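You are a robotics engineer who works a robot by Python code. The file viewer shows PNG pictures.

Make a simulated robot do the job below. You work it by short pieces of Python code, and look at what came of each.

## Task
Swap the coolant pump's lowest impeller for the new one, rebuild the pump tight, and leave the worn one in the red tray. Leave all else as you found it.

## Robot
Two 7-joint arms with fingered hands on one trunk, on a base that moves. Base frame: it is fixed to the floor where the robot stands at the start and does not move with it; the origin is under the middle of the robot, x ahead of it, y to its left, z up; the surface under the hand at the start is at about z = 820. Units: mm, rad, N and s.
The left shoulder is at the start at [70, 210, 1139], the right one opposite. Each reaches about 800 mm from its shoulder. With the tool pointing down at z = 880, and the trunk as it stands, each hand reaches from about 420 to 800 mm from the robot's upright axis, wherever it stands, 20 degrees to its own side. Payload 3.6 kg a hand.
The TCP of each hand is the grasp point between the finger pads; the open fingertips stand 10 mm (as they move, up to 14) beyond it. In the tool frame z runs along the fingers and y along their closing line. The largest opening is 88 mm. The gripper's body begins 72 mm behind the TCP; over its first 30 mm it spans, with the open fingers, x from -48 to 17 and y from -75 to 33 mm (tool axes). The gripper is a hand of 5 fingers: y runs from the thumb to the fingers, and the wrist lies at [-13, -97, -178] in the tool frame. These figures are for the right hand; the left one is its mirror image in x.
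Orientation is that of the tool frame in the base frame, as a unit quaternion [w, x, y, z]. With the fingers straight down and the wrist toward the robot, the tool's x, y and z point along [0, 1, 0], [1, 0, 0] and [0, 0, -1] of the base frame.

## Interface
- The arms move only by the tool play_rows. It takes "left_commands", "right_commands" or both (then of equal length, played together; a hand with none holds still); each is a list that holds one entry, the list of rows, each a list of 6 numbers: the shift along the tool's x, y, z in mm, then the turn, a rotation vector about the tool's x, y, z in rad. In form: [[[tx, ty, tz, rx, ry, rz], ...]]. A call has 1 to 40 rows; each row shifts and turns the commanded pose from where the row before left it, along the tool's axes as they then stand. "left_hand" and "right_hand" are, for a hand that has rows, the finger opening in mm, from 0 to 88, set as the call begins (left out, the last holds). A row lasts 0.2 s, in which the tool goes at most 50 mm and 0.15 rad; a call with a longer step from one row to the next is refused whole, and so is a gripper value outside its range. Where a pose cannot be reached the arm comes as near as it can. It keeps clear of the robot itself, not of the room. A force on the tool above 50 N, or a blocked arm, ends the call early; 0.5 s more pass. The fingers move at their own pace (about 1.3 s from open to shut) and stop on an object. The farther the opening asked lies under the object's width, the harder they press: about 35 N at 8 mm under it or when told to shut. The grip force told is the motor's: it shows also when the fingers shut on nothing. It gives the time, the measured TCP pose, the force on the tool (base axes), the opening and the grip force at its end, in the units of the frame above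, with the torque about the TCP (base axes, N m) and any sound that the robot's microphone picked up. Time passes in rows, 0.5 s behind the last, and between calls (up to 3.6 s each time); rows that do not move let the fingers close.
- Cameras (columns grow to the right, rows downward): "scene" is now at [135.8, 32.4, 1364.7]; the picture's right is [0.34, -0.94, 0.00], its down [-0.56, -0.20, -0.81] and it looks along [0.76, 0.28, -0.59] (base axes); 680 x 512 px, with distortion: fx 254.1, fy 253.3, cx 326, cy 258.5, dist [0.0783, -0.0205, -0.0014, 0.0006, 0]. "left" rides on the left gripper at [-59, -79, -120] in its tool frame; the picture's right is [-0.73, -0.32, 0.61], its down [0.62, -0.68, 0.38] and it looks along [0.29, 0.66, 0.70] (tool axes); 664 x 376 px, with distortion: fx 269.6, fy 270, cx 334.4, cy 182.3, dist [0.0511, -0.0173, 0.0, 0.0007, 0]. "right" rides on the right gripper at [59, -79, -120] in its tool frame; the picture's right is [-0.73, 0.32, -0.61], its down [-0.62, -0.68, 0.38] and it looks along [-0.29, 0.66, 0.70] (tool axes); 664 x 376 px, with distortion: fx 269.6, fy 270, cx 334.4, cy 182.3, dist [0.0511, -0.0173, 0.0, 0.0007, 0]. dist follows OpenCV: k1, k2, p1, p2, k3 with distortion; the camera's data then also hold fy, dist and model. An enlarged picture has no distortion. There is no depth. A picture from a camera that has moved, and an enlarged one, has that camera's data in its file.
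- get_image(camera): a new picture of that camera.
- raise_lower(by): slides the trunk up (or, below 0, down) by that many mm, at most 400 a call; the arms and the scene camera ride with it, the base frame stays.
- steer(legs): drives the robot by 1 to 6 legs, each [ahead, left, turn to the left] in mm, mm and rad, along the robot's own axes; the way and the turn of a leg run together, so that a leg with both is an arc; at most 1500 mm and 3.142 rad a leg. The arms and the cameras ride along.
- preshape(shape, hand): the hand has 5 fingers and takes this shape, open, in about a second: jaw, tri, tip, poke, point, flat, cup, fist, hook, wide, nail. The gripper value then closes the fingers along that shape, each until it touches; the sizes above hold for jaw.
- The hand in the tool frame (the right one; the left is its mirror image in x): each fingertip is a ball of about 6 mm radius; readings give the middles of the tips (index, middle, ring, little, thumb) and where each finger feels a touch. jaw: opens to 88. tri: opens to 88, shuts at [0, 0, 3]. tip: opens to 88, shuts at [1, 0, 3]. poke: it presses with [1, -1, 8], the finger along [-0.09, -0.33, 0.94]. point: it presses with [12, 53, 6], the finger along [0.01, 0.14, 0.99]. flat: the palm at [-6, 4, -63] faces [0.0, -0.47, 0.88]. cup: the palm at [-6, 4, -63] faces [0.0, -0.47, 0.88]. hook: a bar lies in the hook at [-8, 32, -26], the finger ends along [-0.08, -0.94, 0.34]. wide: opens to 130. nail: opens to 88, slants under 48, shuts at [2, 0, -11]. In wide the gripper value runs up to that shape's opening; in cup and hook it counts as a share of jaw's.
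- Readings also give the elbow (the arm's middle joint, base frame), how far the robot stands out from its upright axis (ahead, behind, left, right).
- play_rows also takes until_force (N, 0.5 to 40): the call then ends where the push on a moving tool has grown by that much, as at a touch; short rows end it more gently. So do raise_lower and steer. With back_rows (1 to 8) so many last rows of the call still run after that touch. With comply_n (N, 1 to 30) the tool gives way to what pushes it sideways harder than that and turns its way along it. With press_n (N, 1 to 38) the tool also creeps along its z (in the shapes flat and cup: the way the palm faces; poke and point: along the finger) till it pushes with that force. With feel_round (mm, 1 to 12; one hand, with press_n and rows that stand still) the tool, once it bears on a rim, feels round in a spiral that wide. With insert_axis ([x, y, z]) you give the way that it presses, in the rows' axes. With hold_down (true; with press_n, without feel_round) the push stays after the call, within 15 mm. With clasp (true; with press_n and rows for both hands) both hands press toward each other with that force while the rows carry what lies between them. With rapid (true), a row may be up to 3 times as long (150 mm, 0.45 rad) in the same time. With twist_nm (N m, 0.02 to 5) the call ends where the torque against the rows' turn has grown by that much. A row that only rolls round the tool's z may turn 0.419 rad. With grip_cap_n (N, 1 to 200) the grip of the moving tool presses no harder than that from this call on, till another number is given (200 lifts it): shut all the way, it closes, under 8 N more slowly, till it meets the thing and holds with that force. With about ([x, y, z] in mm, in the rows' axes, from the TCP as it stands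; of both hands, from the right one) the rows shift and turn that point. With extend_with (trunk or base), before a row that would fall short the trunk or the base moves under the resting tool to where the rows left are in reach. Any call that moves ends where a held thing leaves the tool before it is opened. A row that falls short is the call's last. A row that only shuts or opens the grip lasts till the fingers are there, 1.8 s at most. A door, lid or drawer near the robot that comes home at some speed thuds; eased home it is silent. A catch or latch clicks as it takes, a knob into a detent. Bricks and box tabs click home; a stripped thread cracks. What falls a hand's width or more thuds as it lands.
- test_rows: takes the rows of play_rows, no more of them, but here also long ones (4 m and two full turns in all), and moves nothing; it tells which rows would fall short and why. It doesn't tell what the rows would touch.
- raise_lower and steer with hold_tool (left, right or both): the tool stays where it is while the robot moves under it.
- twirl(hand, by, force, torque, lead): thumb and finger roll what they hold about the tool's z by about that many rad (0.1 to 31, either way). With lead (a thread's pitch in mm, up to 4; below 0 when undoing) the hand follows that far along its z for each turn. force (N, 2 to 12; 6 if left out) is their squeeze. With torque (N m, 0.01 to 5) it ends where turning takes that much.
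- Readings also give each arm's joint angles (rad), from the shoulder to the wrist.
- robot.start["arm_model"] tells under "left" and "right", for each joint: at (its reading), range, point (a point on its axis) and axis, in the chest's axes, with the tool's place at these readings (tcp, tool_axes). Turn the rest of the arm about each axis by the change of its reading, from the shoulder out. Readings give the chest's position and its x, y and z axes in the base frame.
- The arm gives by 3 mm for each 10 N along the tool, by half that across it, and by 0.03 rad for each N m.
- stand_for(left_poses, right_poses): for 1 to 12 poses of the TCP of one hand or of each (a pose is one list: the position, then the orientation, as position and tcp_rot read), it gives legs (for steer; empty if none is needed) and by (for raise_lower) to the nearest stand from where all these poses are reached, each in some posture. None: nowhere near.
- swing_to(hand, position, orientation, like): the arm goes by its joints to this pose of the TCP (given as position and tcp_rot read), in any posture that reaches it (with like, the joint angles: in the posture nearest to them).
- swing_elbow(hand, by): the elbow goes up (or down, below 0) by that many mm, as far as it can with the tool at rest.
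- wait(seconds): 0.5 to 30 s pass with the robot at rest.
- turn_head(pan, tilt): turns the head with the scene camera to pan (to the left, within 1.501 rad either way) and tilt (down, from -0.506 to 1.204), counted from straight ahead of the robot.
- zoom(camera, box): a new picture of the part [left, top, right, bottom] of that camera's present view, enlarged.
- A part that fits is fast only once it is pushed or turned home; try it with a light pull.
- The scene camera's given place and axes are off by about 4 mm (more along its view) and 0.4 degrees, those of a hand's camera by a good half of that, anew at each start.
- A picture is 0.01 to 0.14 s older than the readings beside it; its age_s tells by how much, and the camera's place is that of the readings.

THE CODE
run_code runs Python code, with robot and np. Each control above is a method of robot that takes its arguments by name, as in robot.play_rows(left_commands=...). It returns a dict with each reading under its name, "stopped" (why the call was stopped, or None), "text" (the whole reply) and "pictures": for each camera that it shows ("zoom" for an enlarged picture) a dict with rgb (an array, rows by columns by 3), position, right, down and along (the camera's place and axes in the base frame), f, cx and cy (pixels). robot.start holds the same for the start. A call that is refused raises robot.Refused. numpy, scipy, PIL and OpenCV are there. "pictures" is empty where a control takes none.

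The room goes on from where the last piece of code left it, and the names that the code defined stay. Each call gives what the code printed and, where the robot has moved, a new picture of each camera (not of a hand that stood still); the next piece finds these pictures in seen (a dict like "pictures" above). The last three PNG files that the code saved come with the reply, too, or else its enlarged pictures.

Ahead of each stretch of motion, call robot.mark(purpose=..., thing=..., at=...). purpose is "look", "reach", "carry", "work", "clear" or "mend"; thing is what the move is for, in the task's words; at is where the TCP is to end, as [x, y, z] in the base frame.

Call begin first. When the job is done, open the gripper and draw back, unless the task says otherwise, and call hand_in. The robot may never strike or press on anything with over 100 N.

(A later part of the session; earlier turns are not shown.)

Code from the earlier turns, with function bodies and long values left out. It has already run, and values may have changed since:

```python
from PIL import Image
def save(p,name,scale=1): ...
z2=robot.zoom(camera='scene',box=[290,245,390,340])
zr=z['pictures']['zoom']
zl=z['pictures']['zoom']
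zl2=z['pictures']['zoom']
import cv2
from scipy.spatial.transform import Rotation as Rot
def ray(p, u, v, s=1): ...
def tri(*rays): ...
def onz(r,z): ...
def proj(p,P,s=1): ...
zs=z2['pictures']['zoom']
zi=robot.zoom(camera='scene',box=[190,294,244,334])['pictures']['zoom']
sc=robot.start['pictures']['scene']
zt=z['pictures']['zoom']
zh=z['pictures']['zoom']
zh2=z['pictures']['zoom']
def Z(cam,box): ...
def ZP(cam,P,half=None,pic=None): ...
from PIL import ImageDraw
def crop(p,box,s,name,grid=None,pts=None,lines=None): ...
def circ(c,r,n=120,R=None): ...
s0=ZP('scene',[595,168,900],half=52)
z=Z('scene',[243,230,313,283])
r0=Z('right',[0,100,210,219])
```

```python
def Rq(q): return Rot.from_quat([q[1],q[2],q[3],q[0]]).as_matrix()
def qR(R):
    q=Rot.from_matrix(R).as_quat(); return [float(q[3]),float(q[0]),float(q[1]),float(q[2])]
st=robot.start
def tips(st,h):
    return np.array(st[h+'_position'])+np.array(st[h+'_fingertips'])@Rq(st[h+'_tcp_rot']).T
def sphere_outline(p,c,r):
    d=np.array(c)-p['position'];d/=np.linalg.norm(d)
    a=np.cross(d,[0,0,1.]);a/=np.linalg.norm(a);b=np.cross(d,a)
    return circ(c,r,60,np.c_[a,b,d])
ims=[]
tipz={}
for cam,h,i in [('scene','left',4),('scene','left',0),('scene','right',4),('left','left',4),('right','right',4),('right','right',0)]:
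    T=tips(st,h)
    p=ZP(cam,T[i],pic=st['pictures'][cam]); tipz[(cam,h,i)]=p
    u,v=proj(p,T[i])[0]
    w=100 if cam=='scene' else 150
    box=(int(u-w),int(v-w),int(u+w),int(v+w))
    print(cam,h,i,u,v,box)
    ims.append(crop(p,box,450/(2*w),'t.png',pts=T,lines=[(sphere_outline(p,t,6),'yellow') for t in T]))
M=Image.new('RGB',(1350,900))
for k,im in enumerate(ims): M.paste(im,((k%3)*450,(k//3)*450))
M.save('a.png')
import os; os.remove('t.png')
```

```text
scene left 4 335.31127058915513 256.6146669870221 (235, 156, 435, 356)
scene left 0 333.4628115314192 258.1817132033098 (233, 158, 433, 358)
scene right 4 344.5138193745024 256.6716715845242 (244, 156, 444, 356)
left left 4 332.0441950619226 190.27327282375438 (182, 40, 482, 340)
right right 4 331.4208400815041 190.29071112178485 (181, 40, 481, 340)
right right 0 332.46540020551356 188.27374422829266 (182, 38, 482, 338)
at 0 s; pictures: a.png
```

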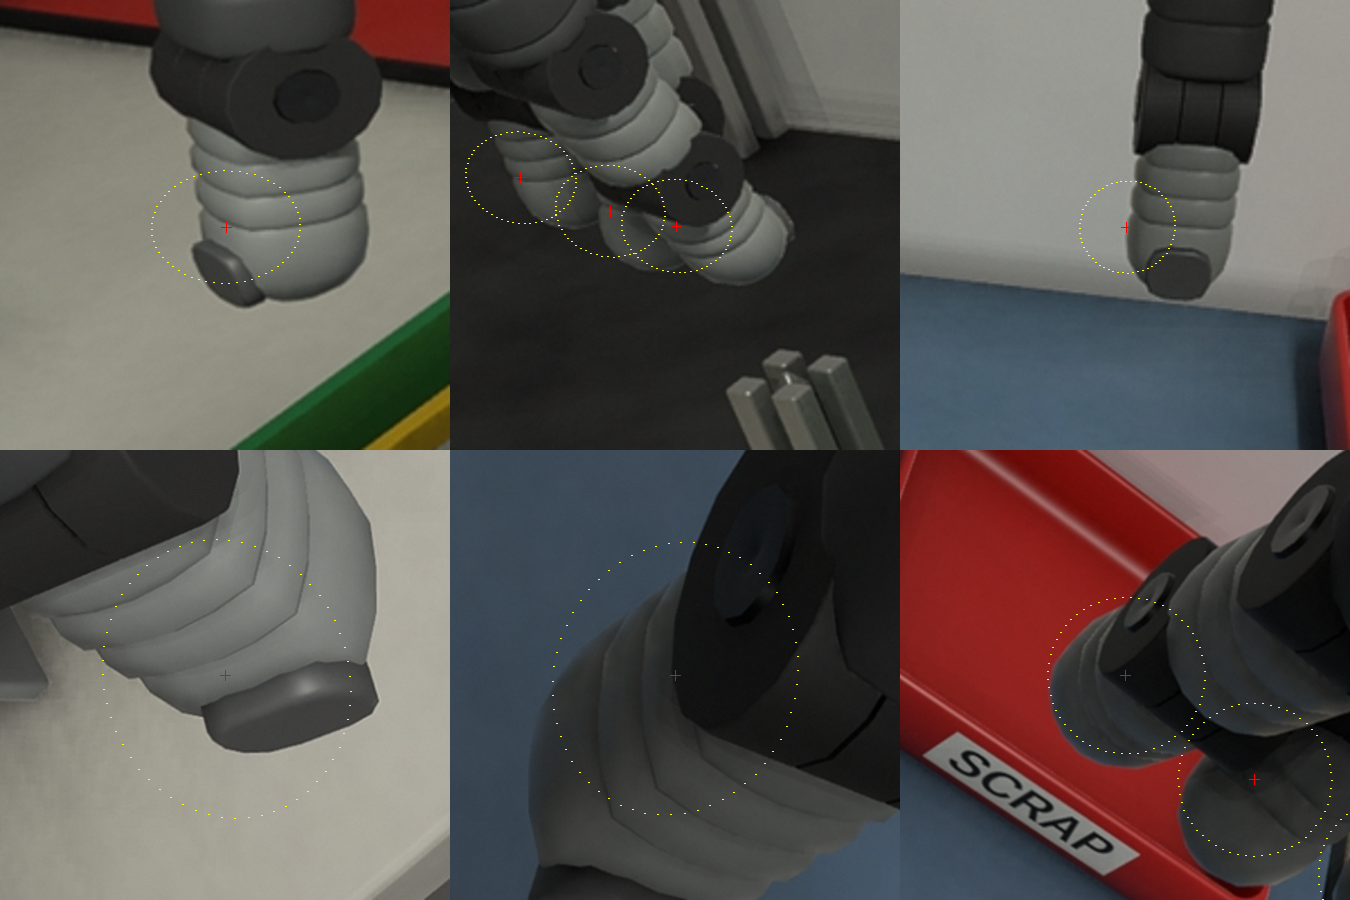

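```python
from scipy.optimize import least_squares
CAL={'scene':np.zeros(6),'left':np.zeros(6),'right':np.zeros(6)}
def cor(p,cam,c=None):
    c=CAL[cam] if c is None else c
    R=np.c_[p['right'],p['down'],p['along']]
    U,_,Vt=np.linalg.svd(R);R=U@Vt
    q=dict(p); q['position']=np.array(p['position'])+R@c[:3]
    R2=R@Rot.from_rotvec(np.radians(c[3:])).as_matrix()
    q['right'],q['down'],q['along']=R2.T
    return q
def pump_pts(m):
    x,y,a,rod,znut,zcap,zfl,zb,bx,by=m
    e1=np.array([np.cos(a),np.sin(a),0]);e2=np.array([-np.sin(a),np.cos(a),0]);c=np.array([x,y,0]);k=np.array([0,0,1.])
    return dict(nutL=c+rod*e2+znut*k,nutR=c-rod*e2+znut*k,cap=c+zcap*k,rodL=c+rod*e2+zfl*k,rodR=c-rod*e2+zfl*k,
      bFL=c-bx*e1+by*e2+zb*k,bFR=c-bx*e1-by*e2+zb*k,bBL=c+bx*e1+by*e2+zb*k,bBR=c+bx*e1-by*e2+zb*k)
OBS=[('scene',s0,2,dict(nutL=(399,182),nutR=(1039,264),cap=(714.5,200),bFL=(313,822),bFR=(1033,940),rodL=(412,588),rodR=(993,675))),
('right',r0,2,dict(nutL=(121,202),nutR=(1136,700),cap=(671,460))),
('right',zr,1.6,dict(bFL=(20,371),bFR=(453,535))),
('left',zl2,1.6,dict(nutL=(279,120),bFL=(429,496),bFR=(793,144),bBL=(277,425),rodL=(356,361),rodR=(648,69))),
('left',zl,1.4,dict(imp=(450,254))),('scene',zi,1.2,dict(imp=(386,256)))]
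TIPOBS=[('scene','left',4,(361.7,262.7)),('scene','left',0,(358.3,263.3)),('scene','right',4,(368,264.9)),
('left','left',4,(182+250/1.5,40+150/1.5)),('right','right',4,(181+205/1.5,40+320/1.5)),('right','right',0,(182+228/1.5,38+240/1.5))]
def res(v):
    cal=dict(scene=v[:6],left=v[6:12],right=v[12:18]);P=pump_pts(v[18:28]);P['imp']=v[28:31]
    r=[]
    for cam,p,s,ob in OBS:
        q=cor(p,cam,cal[cam])
        for k,uv in ob.items():
            D=np.dot(P[k]-q['position'],q['along'])
            r+=list((proj(q,P[k],s)[0]-uv)/s/p['f']*D/0.4)
    for cam,h,i,uv in TIPOBS:
        p=tipz[(cam,h,i)];q=cor(p,cam,cal[cam]);T=tips(st,h)[i]
        D=np.dot(T-q['position'],q['along'])
        r+=list((proj(q,T)[0]-uv)/p['f']*D/1.0)
    r+=list(v[:6]/[3,3,5,.3,.3,.3])+list(v[6:12]/[2,2,3,.2,.2,.2])+list(v[12:18]/[2,2,3,.2,.2,.2])
    return np.array(r)
v0=np.r_[np.zeros(18),595,168,0.14,60,975,983,862,830,32,75,489,483,830]
so=least_squares(res,v0)
print(so.x[:18].reshape(3,6));print(so.x[18:28],np.degrees(so.x[20]),so.x[28:]);print(so.fun)
print(np.sqrt(np.diag(np.linalg.inv(so.jac.T@so.jac))))
CAL=dict(scene=so.x[:6],left=so.x[6:12],right=so.x[12:18]);PM=so.x[18:28]
```

```text
[[-3.3   0.56  1.36  0.32 -0.36 -0.01]
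 [-1.5   1.87 -2.7  -0.13  0.1   0.06]
 [ 0.12 -1.82  3.2   0.07  0.04 -0.03]]
[597.45 172.43   0.14  59.85 975.37 980.74 869.04 831.7   33.89  73.82] 8.301209038025487 [480.84 482.06 841.01]
[ 0.28  0.11 -0.1   0.71  0.12  0.22 -0.12 -0.16 -0.58  0.04  0.62 -0.7   0.03 -0.26 -1.4  -0.15 -1.33 -0.11  2.31 -0.21  0.28  0.06  0.19  0.27 -0.63 -0.54
  0.07  0.38 -0.36 -0.28 -0.42  0.04  1.22  1.06  0.18 -0.35 -0.05 -0.14 -0.08  0.12 -0.09 -0.   -0.62  0.47 -0.13 -0.59 -0.41  0.03  0.2  -0.93 -0.29  0.83
 -1.1   0.19  0.27  1.06 -1.21 -0.03 -0.75  0.94 -0.9  -0.66  0.52  0.3   0.06 -0.91  1.07  0.34  0.18 -0.17]
[1.55 1.48 1.   0.18 0.15 0.09 0.81 1.07 1.27 0.15 0.1  0.11 0.65 0.7  1.11 0.14 0.11 0.12 1.16 0.61 0.   0.25 1.61 1.62 2.12 2.26 0.25 0.31 1.29 1.49 2.61]
at 0 s; pictures: none, as the robot has not moved
```

```python
q=cor(s0,'scene');C=np.array([PM[0],PM[1],0])
def radius_at(q,u,v,s,c):
    o,d=ray(q,u,v,s); n=np.cross(d,[0,0,1.]);n/=np.linalg.norm(n); return abs(np.dot(np.array(c)-o,n))
def zfront(q,u,v,s,c,r):
    o,d=ray(q,u,v,s); oc=o[:2]-np.array(c)[:2];a=d[:2]@d[:2];b=2*oc@d[:2];cc=oc@oc-r*r
    t=(-b-np.sqrt(b*b-4*a*cc))/(2*a); return o[2]+t*d[2]
print('ring r',radius_at(q,562,480,2,C),radius_at(q,853,480,2,C))
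print('cap r',radius_at(q,594,230,2,C),radius_at(q,834,230,2,C))
P=pump_pts(PM)
print('nut r',radius_at(q,327,200,2,P['nutL']),radius_at(q,472,200,2,P['nutL']),radius_at(q,962,285,2,P['nutR']),radius_at(q,1114,285,2,P['nutR']))
print('rod r',radius_at(q,393,400,2,P['nutL']),radius_at(q,423,400,2,P['nutL']))
for v in (441,520,596,668,739): print('seam',zfront(q,715,v,2,C,28))
print('cap bottom',zfront(q,715,360,2,C,22))
print('nut head bottom',zfront(q,400,269,2,P['nutL'],13.5),zfront(q,1036,356,2,P['nutR'],13.5))
for r in (30,31,32,33): print(r,'plate',zfront(q,715,406,2,C,r),zfront(q,715,437,2,C,r),'flange',zfront(q,715,754,2,C,r),zfront(q,715,793,2,C,r))
I=so.x[28:31];ql=cor(zl,'left')
for z_,pts in ((831,[(373,270),(569,262),(478,165),(470,368),(404,270),(537,265)]),(841,[(408,262),(499,255),(418,262),(490,255)]),(841,[(438,231),(465,228),(477,251),(461,276),(434,280),(423,257)])):
    for uv in pts:
        w=onz(ray(ql,*uv,1.4),z_)-I; print(z_,w[:2],np.linalg.norm(w[:2]).round(2),np.degrees(np.arctan2(w[1],w[0])).round(1))
crop(q,(0,0,680,513),2,'a.png',pts=list(P.values()),lines=[(circ(C+[0,0,z_],28),'yellow') for z_ in (869,889,909,929,949)])
```

```text
ring r 27.95592298131256 28.949953855808207
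cap r 22.162180334115064 22.146833172710366
nut r 13.769652066700127 13.549167651548865 13.45189838451366 13.796648924229029
rod r 2.7476140950400154 3.173768360166694
seam 946.7558150351379
seam 926.8379893924655
seam 906.9297128010278
seam 887.3527948727848
seam 867.3243874218838
cap bottom 961.1493340595714
nut head bottom 965.4151909334189 965.3615153573512
30 plate 957.1398697376114 949.5791173653682 flange 865.2263141901002 853.868453137035
31 plate 958.040107565997 950.4964621254173 flange 866.3396547432978 855.0090450253367
32 plate 958.9402757359882 951.4137121469142 flange 867.452268681925 856.1487649961786
33 plate 959.8403805942098 952.3308760679465 flange 868.5642232961727 857.2876940493084
831 [11.69 17.34] 20.91 56.0
831 [-10.5  -16.36] 19.44 -122.7
831 [ 16.7  -11.85] 20.48 -35.4
831 [-16.45  10.67] 19.61 147.0
831 [ 7.8 11.9] 14.23 56.7
831 [ -7.32 -10.92] 13.14 -123.8
841 [3.66 7.86] 8.68 65.0
841 [-5.99 -7.89] 9.9 -127.2
841 [2.45 6.17] 6.64 68.3
841 [-4.94 -6.43] 8.11 -127.5
841 [ 5.24 -0.36] 5.25 -3.9
841 [ 2.48 -5.13] 5.7 -64.2
841 [-2.76 -4.73] 5.48 -120.3
841 [-5.    0.44] 5.01 175.0
841 [-2.47  5.32] 5.87 114.9
841 [2.69 4.82] 5.52 60.9
at 0 s; pictures: a.png
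```

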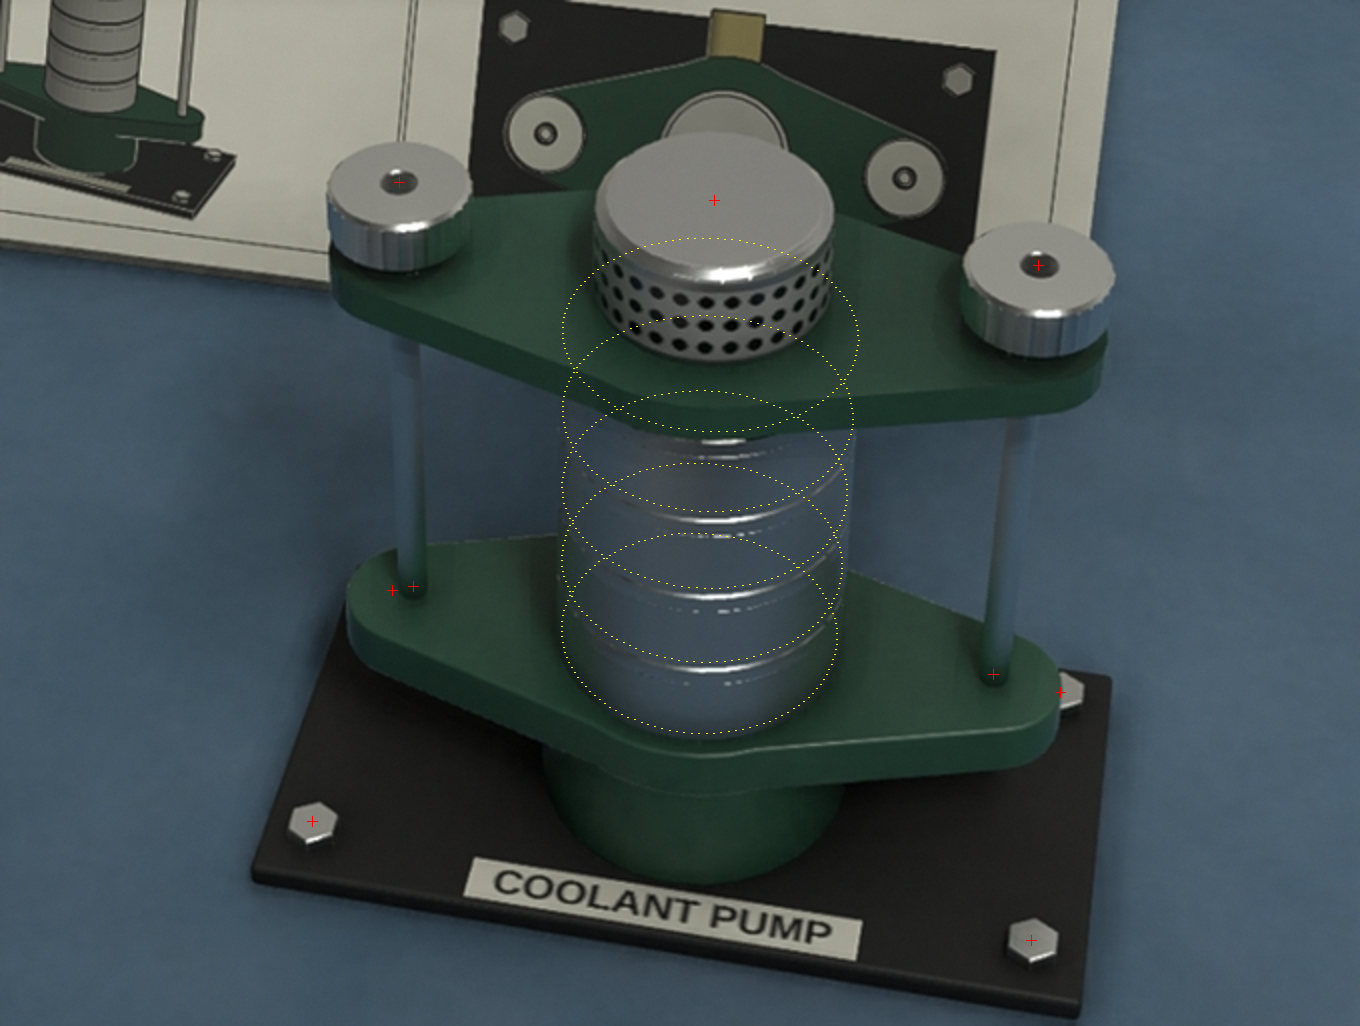

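```python
q=cor(zh,'scene');Rl=Rq(st['left_tcp_rot']);pl=np.array(st['left_position'])
def T2B(P,R=Rl,p=pl): return p+np.atleast_2d(P)@R.T
L=[]
for x,c in ((0,'yellow'),(-17,'cyan')):
    for z_ in (-60,-70,-80,-90): L.append((T2B(np.c_[np.full(140,x),np.linspace(-80,60,140),np.full(140,z_)]),c))
    for y_ in (-40,-20,0,20,40): L.append((T2B(np.c_[np.full(100,x),np.full(100,y_),np.linspace(-100,0,100)]),c))
crop(q,(130,60,620,460),2.6,'a.png',pts=T2B([[6,4,-63],[0,0,-72],[0,0,0]]),lines=L)
print((q['position']-pl)@Rl)
zz=Z('left',[100,60,460,376]); save(zz,'b.png',2)
```

```text
[-410.   -220.   -226.16]
at 0 s; pictures: a.png, b.png
```

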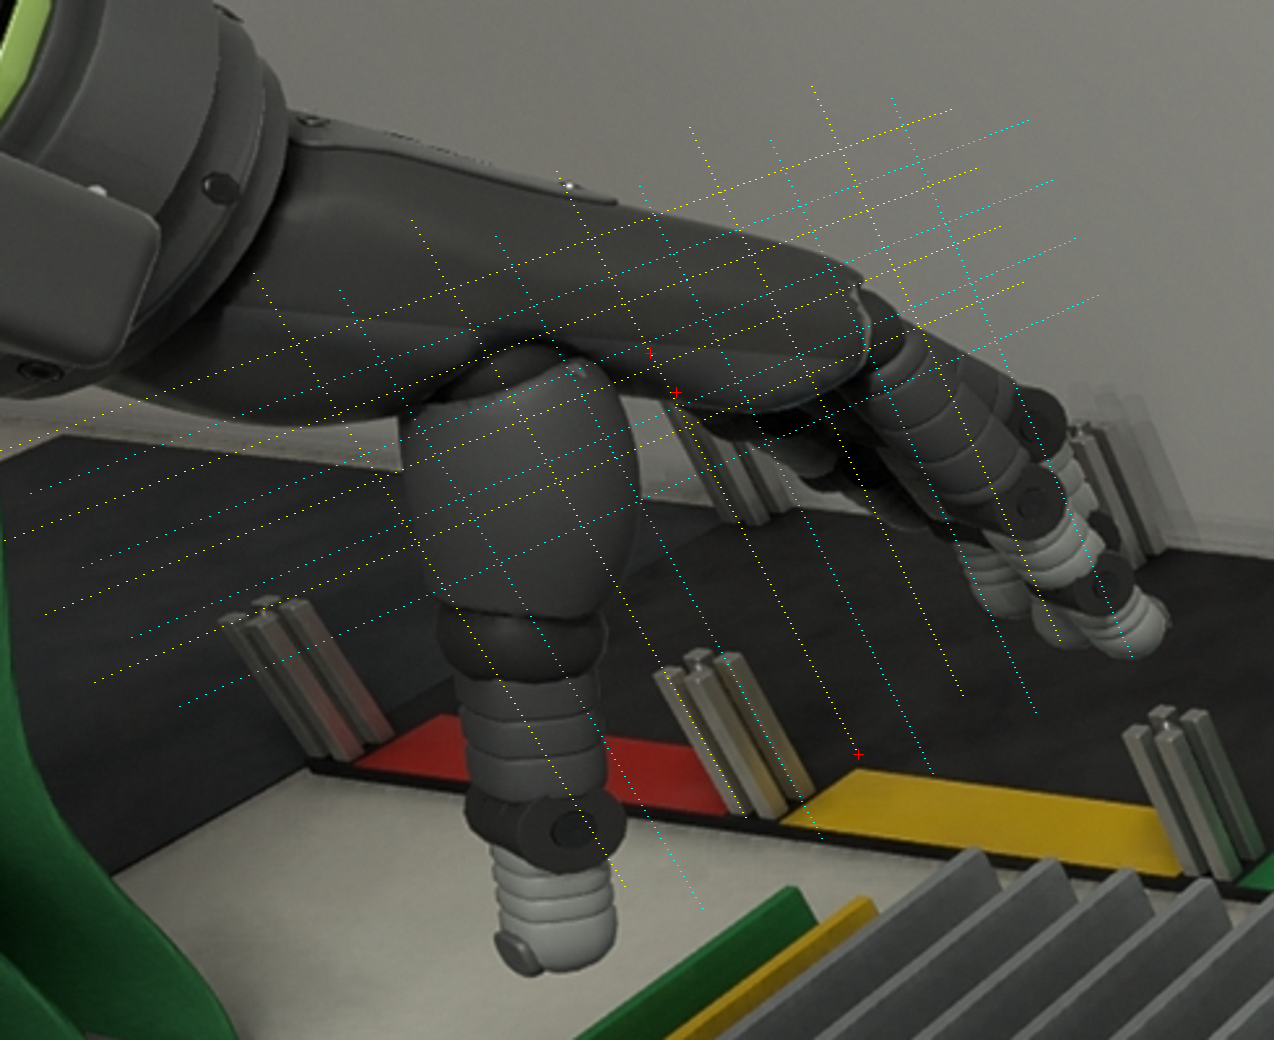

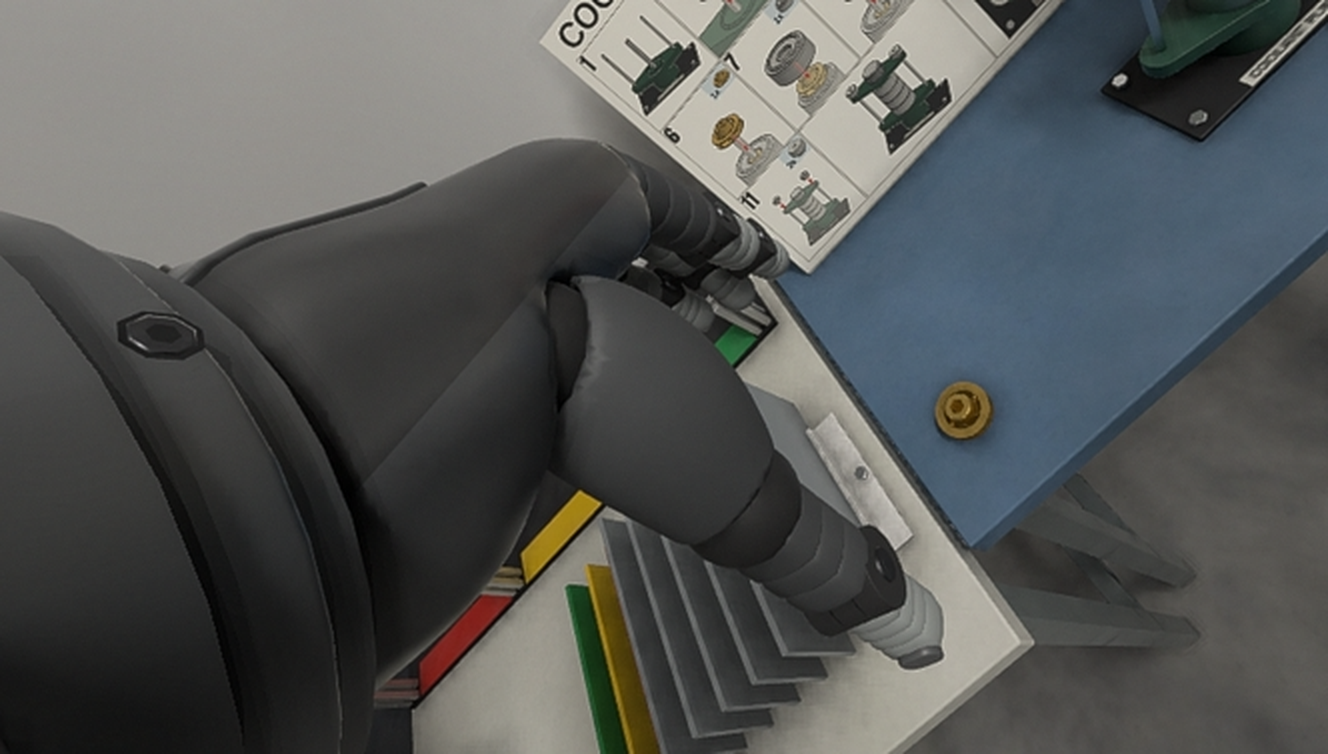

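```python
AM=st['arm_model']
def fk(h,qj,full=False):
    m=AM[h];R=np.eye(3);t=np.zeros(3);pts=[]
    for a,p,q0,qq in zip(m['axis'],m['point'],m['at'],qj):
        a=np.array(a)/np.linalg.norm(a);p=np.array(p)
        pts.append(R@p+t)
        Ri=Rot.from_rotvec(a*(qq-q0)).as_matrix()
        t=R@(p-Ri@p)+t;R=R@Ri
    P=R@np.array(m['tcp'])+t;Rt=R@np.array(m['tool_axes']).T
    return (P,Rt,pts) if full else (P,Rt)
R0=np.array([[0,1,0],[1,0,0],[0,0,-1.]]).T
def ori(yaw,lean=0,pitch=0,h='right'):
    # yaw about vertical; lean: wrist leans to the little-finger side; pitch: fingers point forward
    s=1 if h=='right' else -1
    return Rot.from_euler('z',yaw,degrees=True).as_matrix()@Rot.from_euler('y',-pitch,degrees=True).as_matrix()@Rot.from_euler('x',s*lean,degrees=True).as_matrix()@R0
print(ori(0,20)@np.array([0,0,-100]))
def ik(h,P,R,base=(0,0,0),dz=0,q0=None,n=6):
    Rb=Rot.from_euler('z',base[2],degrees=True).as_matrix()
    Pc=Rb.T@(np.array(P)-np.array([base[0],base[1],1138.4+dz]));Rc=Rb.T@R
    lo,hi=np.array(AM[h]['range']).T
    def f(qj):
        p,r=fk(h,qj);m=np.minimum(qj-lo,hi-qj)
        return np.r_[(p-Pc),200*Rot.from_matrix(r@Rc.T).as_rotvec(),0.5*np.exp(-m*4)]
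    best=None;rng=np.random.default_rng(0)
    for k in range(n):
        s=np.clip((np.array(AM[h]['at']) if q0 is None else np.array(q0))+(rng.normal(size=7)*0.5 if k else 0),lo+1e-3,hi-1e-3)
        so_=least_squares(f,s,bounds=(lo,hi),max_nfev=60)
        if best is None or so_.cost<best.cost-1e-4: best=so_
    qj=best.x;return qj,np.linalg.norm(best.fun[:6]),np.minimum(qj-lo,hi-qj).min(),Rb@fk(h,qj,True)[2][3]+[base[0],base[1],1138.4+dz]
qs=cor(sc,'scene')
for n,(u,v) in dict(tFL=(183,334),tFR=(514,398),tBR=(462,256),cardL=(244,268),cardR=(368,284)).items(): print(n,onz(ray(qs,u,v),821))
qt=cor(zt,'scene')
for n,(u,v,z_) in dict(FLb=(245,420,821),FRb=(722,475,821),FL=(262,355,846),FR=(742,412,846),BL=(238,172,846),BR=(682,215,846)).items(): print(n,onz(ray(qt,u,v,1.4),z_))
import time;t0=time.time()
poses={'nutL':([589,232,973],ori(45)),'nutR':([606,113,973],ori(45)),'top':([597,172,1010],ori(45)),'low':([597,172,887],ori(78,20)),'lowup':([597,172,990],ori(78,20)),'new':([481,482,840],ori(78,20)),'tray':([915,-70,845],ori(10,0,30)),'park':([580,-100,835],ori(45)),'park2':([700,0,835],ori(45))}
for base,dz in (((130,170,0),0),((130,100,0),0)):
    print(base,dz)
    for k,(P_,R_) in poses.items():
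        qj,e,m,el=ik('right',P_,R_,base,dz,n=2);print(k,qj,round(e,1),round(m,2),el)
print(time.time()-t0)
```

```text
[  0.   -34.2   93.97]
tFL [403.23 522.65 821.  ]
tFR [ 515.1  -223.63  821.  ]
tBR [1015.05 -157.43  821.  ]
cardL [684.66 540.7  821.  ]
cardR [749.87 122.69 821.  ]
FLb [873.64  -8.23 821.  ]
FRb [ 893.8 -134.1  821. ]
FL [871.11  -8.17 846.  ]
FR [ 889.46 -132.22  846.  ]
BL [962.7    6.01 846.  ]
BR [ 984.23 -119.11  846.  ]
(130, 170, 0) 0
nutL [ 1.88  0.37 -1.86  1.94  1.24 -0.87  0.98] 0.0 0.54 [ 482.66 -125.8  1220.52]
nutR [ 1.82  0.76 -1.82  2.06  1.31 -0.87  0.65] 0.0 0.45 [ 434.72 -232.04 1190.41]
top [ 1.96  0.56 -1.85  2.01  1.39 -0.87  0.8 ] 0.0 0.5 [ 454.49 -182.01 1235.56]
low [ 1.53  0.51 -1.8   1.54  2.18 -0.86 -0.51] 0.0 0.55 [ 479.24 -166.18 1121.16]
lowup [ 1.69  0.53 -1.7   1.58  2.24 -1.01 -0.39] 0.0 0.4 [ 474.82 -173.35 1168.92]
new [ 1.19 -0.35 -1.59  1.03  1.55 -0.84  0.01] 0.0 0.05 [ 455.85   91.45 1036.03]
tray [ 1.22  0.44 -1.5   0.66  1.   -0.11  0.45] 0.0 0.62 [ 470.43 -146.49 1040.02]
park [ 1.05  1.34 -1.4   2.    1.41 -0.68 -0.15] 0.0 0.51 [ 286.14 -333.73 1092.56]
park2 [ 1.36  0.84 -1.67  1.58  1.44 -0.68 -0.03] 0.0 0.74 [ 417.76 -251.87 1088.1 ]
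(130, 100, 0) 0
nutL [ 1.84  0.15 -1.82  1.76  1.25 -0.91  1.02] 0.0 0.5 [ 495.87 -129.15 1214.28]
nutR [ 1.87  0.51 -1.88  1.97  1.28 -0.84  0.84] 0.0 0.54 [ 468.02 -239.21 1214.07]
top [ 1.97  0.33 -1.86  1.88  1.39 -0.86  0.91] 0.0 0.55 [ 476.06 -185.05 1248.62]
low [ 1.51  0.32 -1.77  1.42  2.14 -0.83 -0.41] 0.0 0.58 [ 497.35 -180.17 1115.32]
lowup [ 1.69  0.34 -1.69  1.47  2.21 -0.97 -0.31] 0.0 0.45 [ 495.02 -186.91 1169.39]
new [ 1.14 -0.4  -1.57  1.01  1.42 -0.71  0.08] 43.9 0.0 [ 443.73   34.73 1024.95]
tray [ 1.19  0.35 -1.44  0.72  0.42 -0.24  0.98] 0.0 0.68 [ 476.68 -189.01 1032.52]
park [ 1.29  1.19 -1.68  2.08  1.15 -0.67  0.24] 0.0 0.43 [ 332.53 -385.92 1095.86]
park2 [ 1.4   0.69 -1.73  1.58  1.3  -0.68  0.22] 0.0 0.74 [ 448.68 -284.41 1090.68]
7.5233988761901855
at 0 s; pictures: none, as the robot has not moved
```

```python
A0=8.3
E1=np.array([np.cos(np.radians(A0)),np.sin(np.radians(A0)),0]);E2=np.array([-E1[1],E1[0],0]);K=np.array([0,0,1.])
C=np.array([PM[0],PM[1],0])
def W(a,b,z): return C+a*E1+b*E2+z*K
def AB(P): d=np.array(P)-C; return np.array([d@E1,d@E2,P[2]])
base=(*W(-485,0,0)[:2],A0);print(base)
pl={'nutL':(W(0,60,974),-40,0,0),'nutR':(W(0,-60,974),-40,0,0),'nutup':(W(0,60,1020),-40,0,0),'imp4':(W(0,0,947),-55,0,0),'up':(W(0,0,1010),-55,0,0),'low':(W(0,0,887),-68,20,0),'lowup':(W(0,0,1000),-68,20,0),'new':(W(-70,323,840),-20,20,0),'new2':(W(-70,323,840),-45,20,0),'p1':(W(-70,160,840),-30,0,0),'p2':(W(40,170,840),-30,0,0),'p3':(W(40,260,840),-30,0,0)}
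pr={'top':(W(0,0,1020),55,0,0),'r2':(W(0,0,900),55,0,0),'low':(W(0,0,884),68,20,0),'tray':(W(280,-280,845),0,0,30),'tray0':(W(280,-280,845),0,0,0),'p1':(W(-70,-170,835),25,0,0),'p2':(W(-70,-290,835),25,0,0),'p3':(W(40,-170,835),25,0,0),'p4':(W(40,-290,835),25,0,0),'pl':(W(150,-200,845),25,0,0),'p1l':(W(-70,-170,835),35,20,0)}
for h,pp in (('left',pl),('right',pr)):
    for k,(P_,y_,l_,p_) in pp.items():
        qj,e,m,el=ik(h,P_,ori(y_+A0,l_,p_,h),base,0,n=2);print(h,k,qj,round(e,1),round(m,2),el)
for uv in ((128,77),(979,134)): 
    pass
```

```text
(np.float64(117.52879341530587), np.float64(102.41761126763473), 8.3)
left nutL [ 1.69  0.77 -1.67  2.05  1.24 -0.99  0.71] 0.0 0.42 [ 362.6   544.08 1165.92]
left nutR [ 1.82  0.37 -1.81  1.87  1.22 -0.93  0.98] 0.0 0.48 [ 427.92  443.32 1206.59]
left nutup [ 1.87  0.76 -1.73  2.03  1.4  -0.99  0.68] 0.0 0.43 [ 356.97  540.89 1205.83]
left imp4 [ 1.58  0.61 -1.63  1.92  1.3  -0.92  0.44] 0.0 0.49 [ 398.18  506.99 1140.25]
left up [ 1.78  0.6  -1.66  1.9   1.5  -0.93  0.41] 0.0 0.48 [ 393.92  505.   1192.  ]
left low [ 1.37  0.56 -1.56  1.56  1.9  -0.9  -0.26] 0.0 0.51 [ 401.72  494.01 1084.33]
left lowup [ 1.72  0.57 -1.7   1.6   2.17 -0.94 -0.22] 0.0 0.47 [ 402.59  497.42 1175.72]
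left new [ 0.69  1.55 -1.14  1.97  1.82 -0.51 -0.09] 0.0 0.55 [ 139.73  625.84 1122.51]
left new2 [ 0.93  1.42 -1.29  1.75  2.14 -0.86 -0.7 ] 0.0 0.55 [ 173.36  623.87 1102.44]
left p1 [ 0.89  1.13 -1.28  2.31  0.71 -1.01  0.77] 0.0 0.21 [ 242.36  599.12 1046.97]
left p2 [ 0.99  0.93 -1.23  1.88  0.94 -0.95  0.46] 0.0 0.46 [ 295.67  572.1  1035.64]
left p3 [ 0.75  1.07 -0.92  1.82  1.13 -0.92  0.12] 0.0 0.49 [ 243.04  592.54 1029.47]
right top [ 1.88  0.58 -1.76  1.89  1.57 -0.87  0.42] 0.0 0.54 [ 493.8  -202.97 1217.25]
right r2 [ 1.6   0.57 -1.81  1.89  1.22 -0.77  0.52] 0.0 0.62 [ 506.02 -199.38 1141.  ]
right low [ 1.51  0.54 -1.77  1.55  2.06 -0.78 -0.32] 0.0 0.63 [ 508.6  -188.71 1114.9 ]
right tray [ 1.2   0.59 -1.51  0.91  0.2  -0.33  1.33] 0.0 0.87 [ 487.5  -204.72 1041.84]
right tray0 [ 1.36  0.22 -1.44  0.19  1.46 -0.7  -0.04] 12.5 0.16 [ 517.31  -93.8  1078.13]
right p1 [ 1.4   1.13 -1.88  2.32  0.6  -0.91  1.1 ] 0.0 0.2 [ 404.75 -338.03 1103.05]
right p2 [ 1.04  1.48 -1.48  2.21  0.93 -0.67  0.54] 0.0 0.3 [ 308.37 -390.19 1111.45]
right p3 [ 1.43  0.93 -1.81  1.9   0.89 -0.77  0.84] 0.0 0.61 [ 448.99 -295.24 1103.07]
right p4 [ 1.31  1.19 -1.66  1.81  1.19 -0.66  0.33] 0.0 0.71 [ 388.67 -349.46 1100.1 ]
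right pl [ 1.37  0.75 -1.62  1.37  1.28 -0.73  0.3 ] 0.0 0.68 [ 479.39 -247.83 1087.54]
right p1l [ 1.16  1.22 -1.59  2.1   1.37 -0.59  0.35] 0.0 0.41 [ 374.36 -356.   1084.61]
at 0 s; pictures: none, as the robot has not moved
```

```python
robot.mark(purpose='reach',thing='coolant pump',at=[582,42,1119])
r=robot.steer(legs=[[127.6,97.2,0.142]],hold_tool='right')
print(r['text'])
r=robot.turn_head(pan=0.0,tilt=0.80)
print(r['text'])
```

```text
time: 3.8
left_position: [410.4, 595.6, 1136.2]
left_tcp_rot: [0.0, 0.654, 0.757, -0.001]
left_force: [0.8, -0.6, -0.7]
left_torque: [0.02, 0.03, -0.02]
left_grip_width: 87.7
left_finger_force: 0.0
left_shape: jaw
left_fingertips: [[-4.9, 48.8, 1.4], [9.2, 50.5, 2.9], [23.1, 50.1, 0.4], [35.5, 47.9, -16.3], [0.0, -50.8, 1.2]]
left_joint angles: [0.813, 2.176, -0.534, 2.072, 2.007, -1.04, 0.162]
left_elbow: [21.7, 569.7, 1269.4]
right_position: [584.6, 43.2, 1118.5]
right_tcp_rot: [0.001, 0.707, 0.707, 0.0]
right_force: [-0.7, 0.1, 0.4]
right_torque: [-0.02, -0.03, 0.01]
right_grip_width: 87.7
right_finger_force: 0.1
right_shape: jaw
right_fingertips: [[4.7, 48.9, 2.2], [-9.1, 49.9, 2.4], [-22.8, 50.3, 0.3], [-36.1, 48.4, -15.9], [0.0, -49.4, 0.8]]
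right_joint angles: [2.377, 0.757, -1.897, 2.171, 1.532, -1.412, 1.515]
right_elbow: [421.0, -254.5, 1308.4]
trunk travel left (down, up): [-675.0, 265.0]
robot x, y, heading: [121.8, 106.1, 0.144]
stands out: [512.0, 267.0, 541.0, 470.0]
chest position: [122.8, 106.1, 1139.0]
chest axes: [[0.9896, 0.1438, -0.0016], [-0.1438, 0.9896, -0.0005], [0.0015, 0.0007, 1.0]]
head pan, tilt: [0.349, 0.632]
time: 5.0
left_position: [410.3, 595.9, 1135.9]
left_tcp_rot: [0.0, 0.654, 0.757, -0.001]
left_force: [-0.5, 0.3, -0.3]
left_torque: [0.03, -0.03, 0.02]
left_grip_width: 87.7
left_finger_force: 0.2
left_shape: jaw
left_fingertips: [[-4.9, 48.8, 1.4], [9.2, 50.5, 2.9], [23.1, 50.1, 0.4], [35.5, 47.9, -16.3], [0.0, -50.8, 1.2]]
left_joint angles: [0.813, 2.176, -0.534, 2.072, 2.005, -1.04, 0.164]
left_elbow: [21.7, 569.7, 1269.4]
right_position: [584.3, 44.4, 1118.6]
right_tcp_rot: [0.001, 0.707, 0.707, 0.0]
right_force: [0.4, -0.1, 0.3]
right_torque: [0.04, 0.0, -0.01]
right_grip_width: 87.7
right_finger_force: 0.1
right_shape: jaw
right_fingertips: [[4.7, 48.9, 2.2], [-9.1, 49.9, 2.4], [-22.8, 50.3, 0.3], [-36.1, 48.4, -15.9], [0.0, -49.4, 0.8]]
right_joint angles: [2.377, 0.756, -1.897, 2.169, 1.534, -1.412, 1.515]
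right_elbow: [421.5, -253.9, 1308.0]
trunk travel left (down, up): [-675.0, 265.0]
robot x, y, heading: [121.7, 106.0, 0.144]
stands out: [512.0, 267.0, 541.0, 469.0]
chest position: [122.5, 106.3, 1139.0]
chest axes: [[0.9896, 0.1438, -0.0015], [-0.1438, 0.9896, -0.0008], [0.0013, 0.001, 1.0]]
head pan, tilt: [0.002, 0.799]
at 5 s; pictures: scene, left
```

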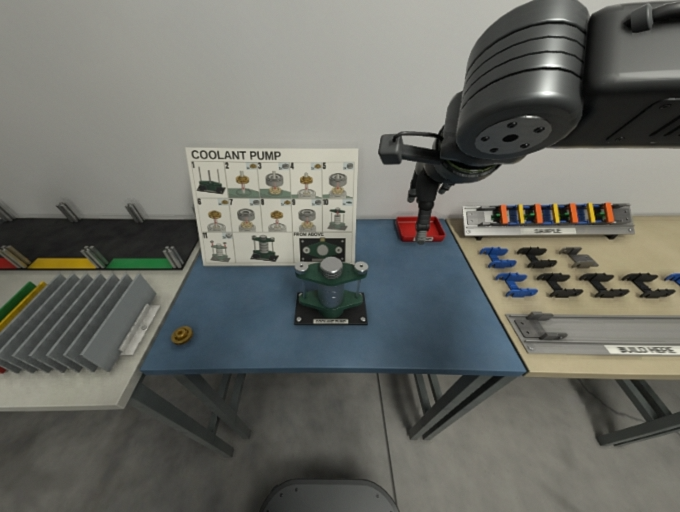

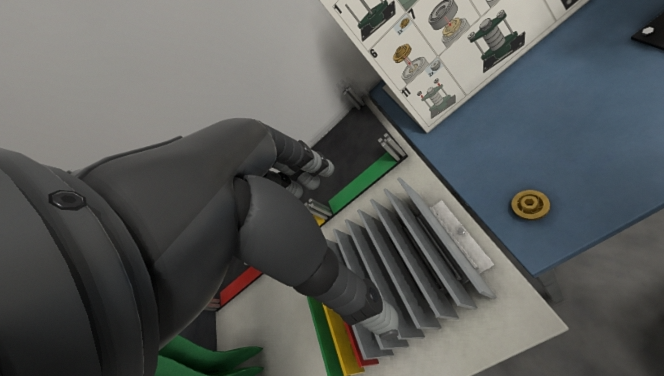

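```python
S=dict(r)
def upd(r):
    global S
    S=r; return r
def pose(h,s=None):
    s=s or S
    return np.array(s[h+'_position'],float),Rq(s[h+'_tcp_rot'])
def show(r,hs=('left','right')):
    print('t',r['time'],'stopped:',r['stopped'])
    known=('time','left_','right_','trunk','robot x','stands','chest','head')
    for l in r['text'].split('\n'):
        if not l.startswith(known): print('  >',l)
    for h in hs:
        p,R=pose(h,r)
        yv=R[:,1];zv=R[:,2]
        print(h,'pos',p,'ab',AB(p),'yaw',round(np.degrees(np.arctan2(yv[1],yv[0]))-A0,2),'vert_in_tool',np.degrees(np.arcsin(R[2,:2])),'F',r[h+'_force'],'T',r[h+'_torque'],'w',r[h+'_grip_width'],'gf',r[h+'_finger_force'],r[h+'_shape'])
        for k in r:
            if k.startswith(h+'_') and k[len(h)+1:] not in ('position','tcp_rot','force','torque','grip_width','finger_force','shape','elbow'): print('   ',k,r[k])
def O(h,yaw,lean=0,pitch=0): return ori(yaw+A0,lean,pitch,h)
from scipy.spatial.transform import Slerp
def dense(p0,R0_,wps,blend=30):
    # polyline with rounded corners; wps: list of (p,R)
    Ps=[np.array(p0,float)]+[np.array(w[0],float) for w in wps]
    Rs=[R0_]+[w[1] for w in wps]
    sl=Slerp(np.arange(len(Ps)),Rot.from_matrix(np.array(Rs)))
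    n=len(Ps)-1;pts=[];ts=[]
    cur=Ps[0];ct=0.
    for i in range(1,n+1):
        if i<n:
            b=wps[i-1][2] if len(wps[i-1])>2 else blend
            l0=np.linalg.norm(Ps[i]-Ps[i-1])+1e-9;l1=np.linalg.norm(Ps[i+1]-Ps[i])+1e-9
            f0=min(b/l0,0.5);f1=min(b/l1,0.5)
            a=Ps[i]+(Ps[i-1]-Ps[i])*f0;c=Ps[i]+(Ps[i+1]-Ps[i])*f1;ta=i-f0;tc=i+f1
        else: a=Ps[i];ta=i
        for u in np.linspace(0,1,40,endpoint=False): pts.append(cur+(a-cur)*u);ts.append(ct+(ta-ct)*u)
        if i<n:
            for u in np.linspace(0,1,30,endpoint=False):
                pts.append((1-u)**2*a+2*u*(1-u)*Ps[i]+u*u*c);ts.append((1-u)**2*ta+2*u*(1-u)*i+u*u*tc)
            cur=c;ct=tc
    pts.append(Ps[-1]);ts.append(n)
    return np.array(pts),np.array(ts),sl
def plan(h,wps,v=36,n=None,blend=30,start=None,w=0.11,ease=True):
    p0,R0_=start or pose(h)
    pts,ts,sl=dense(p0,R0_,wps,blend)
    rr=sl(ts);dr=(rr[:-1].inv()*rr[1:]).magnitude();dp=np.linalg.norm(np.diff(pts,axis=0),axis=1)
    s=np.r_[0,np.cumsum(np.maximum(dp/v,dr/w)+1e-9)]
    N=n or max(1,int(np.ceil(s[-1]+(1.6 if ease and s[-1]>0.3 else 0))))
    wts=np.ones(N)
    if ease and N>=4: wts[0]=0.55;wts[-1]=0.3;wts[-2]=0.7
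    elif ease and N>=2: wts[-1]=0.5
    ss=np.cumsum(wts)/wts.sum()*s[-1]
    rows=[];p,R=p0,R0_
    for x in ss:
        pn=np.array([np.interp(x,s,pts[:,k]) for k in range(3)]);Rn=sl(min(np.interp(x,s,ts),ts[-1])).as_matrix()
        rows.append([float(a) for a in np.r_[R.T@(pn-p),Rot.from_matrix(R.T@Rn).as_rotvec()]]);p,R=pn,Rn
    return rows
def go(L=None,R=None,lh=None,rh=None,v=36,test=False,still=0,blend=30,ease=True,**kw):
    d={}
    if L is not None: d['left']=L
    if R is not None: d['right']=R
    n=max(len(plan(h,w_,v,blend=blend,ease=ease)) for h,w_ in d.items())
    a={h+'_commands':[plan(h,w_,v,n,blend=blend,ease=ease)+[[0.]*6]*still] for h,w_ in d.items()}
    if test:
        t=robot.test_rows(**a);print(n,t['text']);return t
    if lh is not None:a['left_hand']=lh
    if rh is not None:a['right_hand']=rh
    r=upd(robot.play_rows(**a,**kw));show(r,list(d));return r
s1=ZP('scene',W(0,0,905),half=57);save(s1,'a.png',2)
l1=ZP('left',[481,482,835]);save(l1,'b.png',2)
r1=Z('right',[0,90,230,300]);save(r1,'c.png',2)
for nm,p,cam in (('s1',s1,'scene'),('r1',r1,'right')):
    print(nm,{k:proj(cor(p,cam),v_,2)[0].round(0) for k,v_ in pump_pts(PM).items()})
print(proj(cor(l1,'left'),so.x[28:31],2))
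```

```text
s1 {'nutL': array([366., 270.]), 'nutR': array([1081.,  271.]), 'cap': array([724., 248.]), 'rodL': array([406., 645.]), 'rodR': array([1028.,  647.]), 'bFL': array([335., 903.]), 'bFR': array([1099.,  905.]), 'bBL': array([361., 618.]), 'bBR': array([1068.,  620.])}
r1 {'nutL': array([104., 159.]), 'nutR': array([678., 440.]), 'cap': array([422., 304.]), 'rodL': array([174., 352.]), 'rodR': array([605., 541.]), 'bFL': array([ 28., 470.]), 'bFR': array([568., 675.]), 'bBL': array([230., 291.]), 'bBR': array([679., 500.])}
[[652.14 329.39]]
at 5 s; pictures: a.png, b.png, c.png
```

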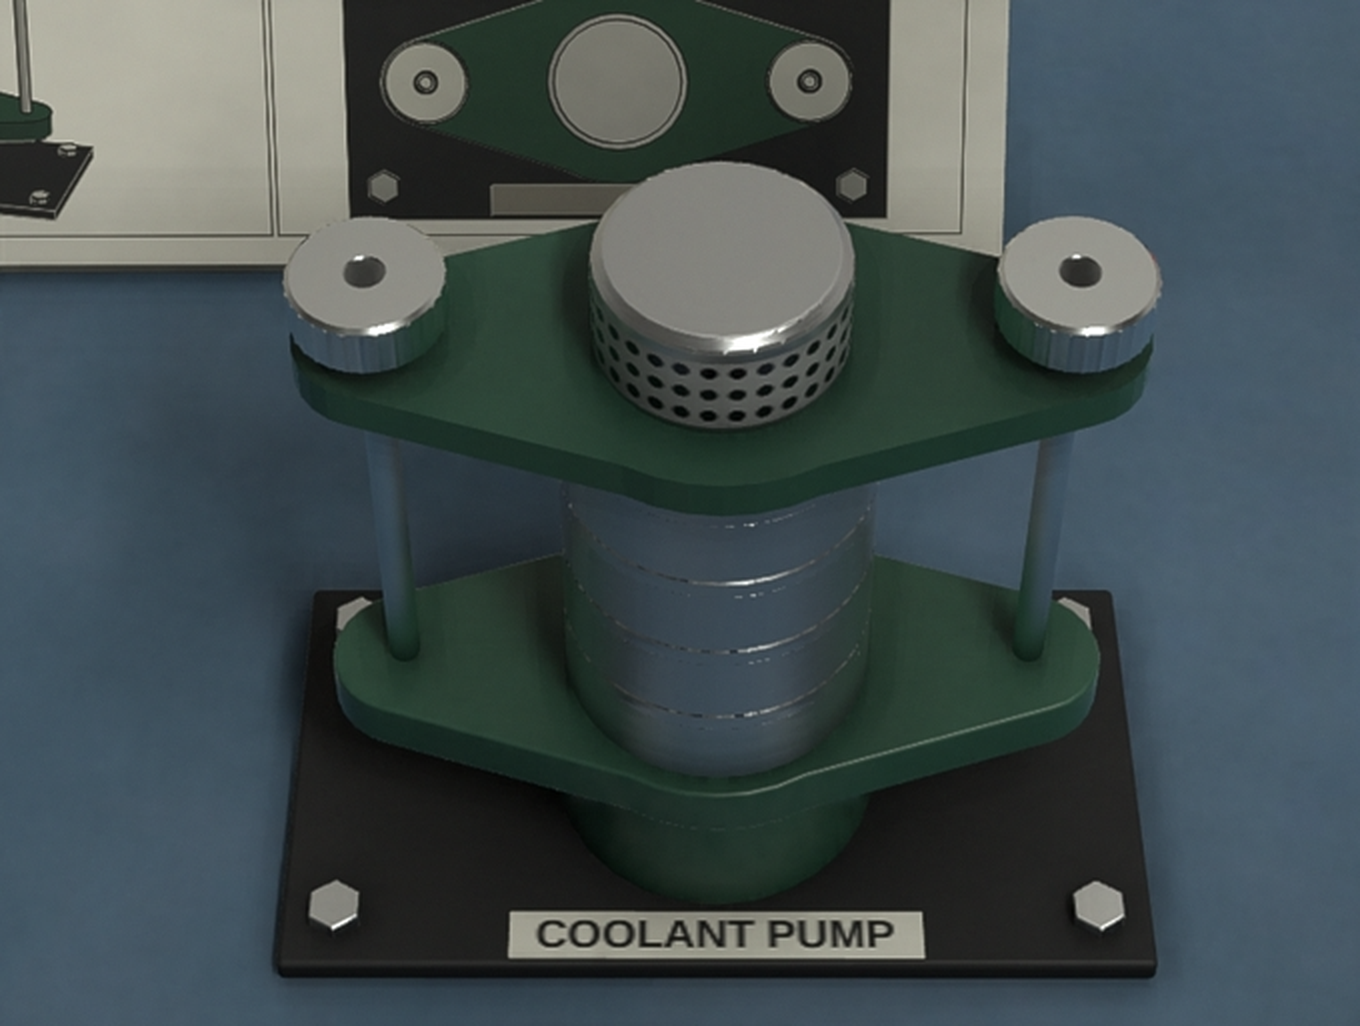

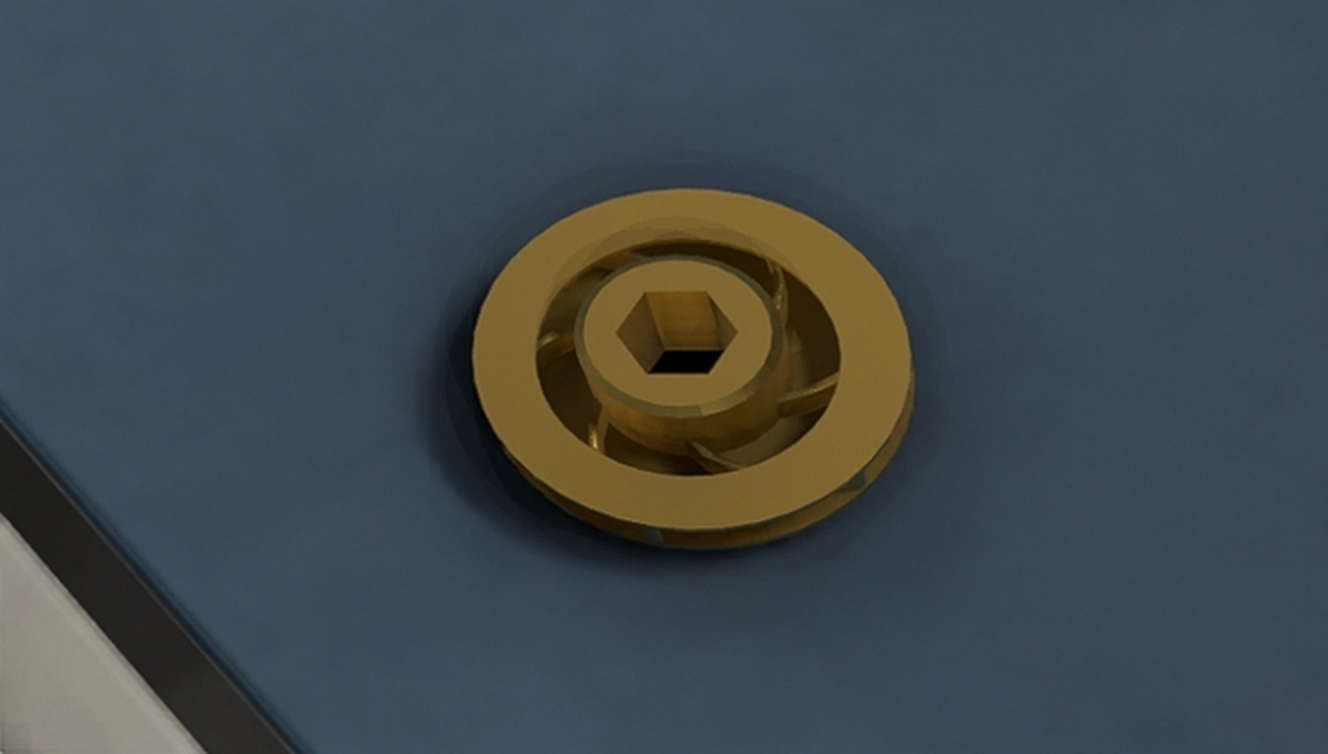

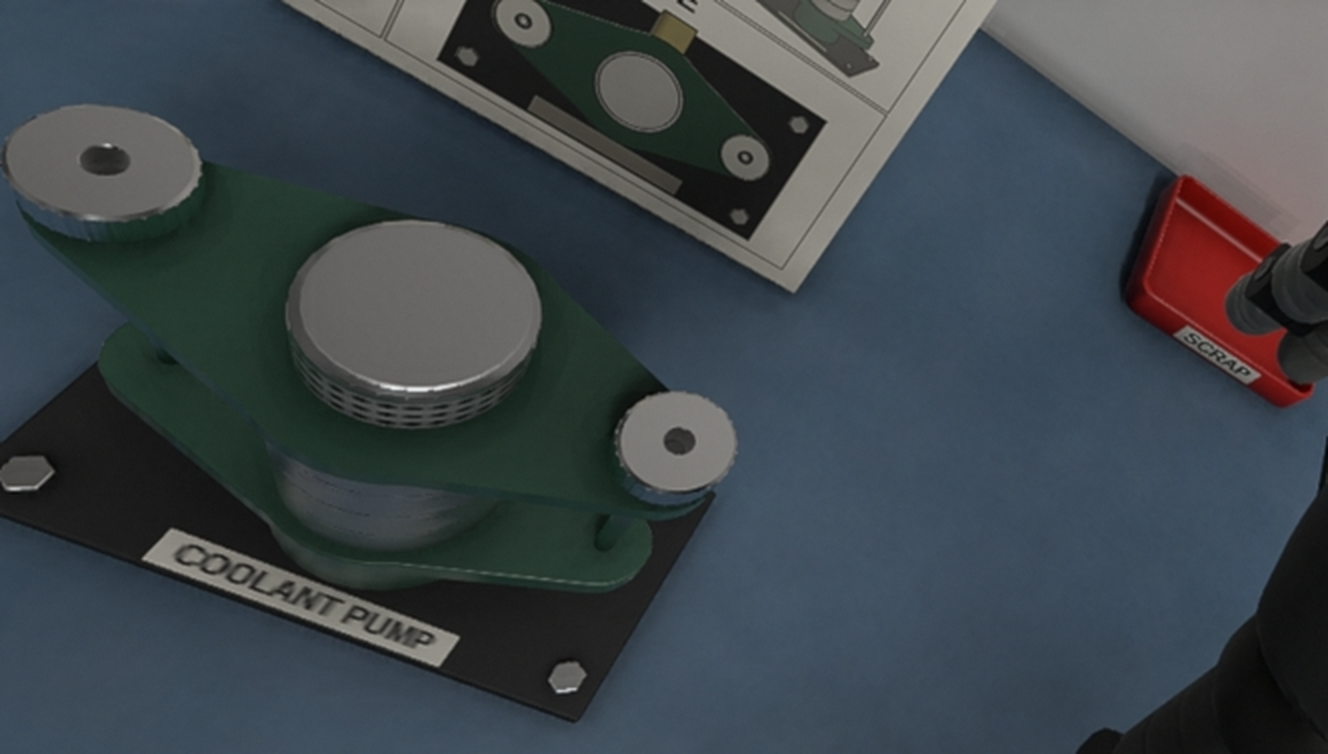

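```python
OBS+=[('scene',s1,2,dict(nutL=(364,271),nutR=(1080,271),cap=(722,249),bFL=(333,903),bFR=(1098,904),rodL=(404,648),rodR=(1028,648))),
('right',r1,2,dict(nutL=(105,159),nutR=(679,441),bFL=(27,472),bFR=(568,676))),
('left',l1,2,dict(imp=(677,333)))]
so=least_squares(res,so.x)
print(so.x[:18].reshape(3,6));print(so.x[18:28],np.degrees(so.x[20]),so.x[28:])
CAL=dict(scene=so.x[:6],left=so.x[6:12],right=so.x[12:18]);PM=so.x[18:28];C=np.array([PM[0],PM[1],0])
Lw=[(W(-10,90,1075),O('left',-52),60),(W(0,60,1010),O('left',-55))];Rw=[(W(-10,-190,1040),O('right',55))]
t=go(Lw,Rw,test=True)
```

```text
[[-2.19  0.64  1.79  0.37 -0.49 -0.04]
 [-1.1   1.88 -1.92 -0.11  0.14 -0.07]
 [-0.06 -1.7   2.64  0.18  0.03 -0.04]]
[597.01 172.72   0.15  59.77 976.23 981.65 870.21 833.2   33.77  73.63] 8.414194602435554 [478.97 480.16 844.3 ]
15 every row is in reach
left fingertips at the last pose, as now bent (base frame): [[617.0, 192.0, 1009.0], [628.0, 200.0, 1008.0], [638.0, 210.0, 1011.0], [646.0, 220.0, 1027.0], [553.0, 267.0, 1010.0]]
right fingertips at the last pose, as now bent (base frame): [[631.0, 27.0, 1039.0], [644.0, 22.0, 1038.0], [656.0, 16.0, 1041.0], [667.0, 8.0, 1057.0], [591.0, -63.0, 1040.0]]
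at 5 s; pictures: scene
```

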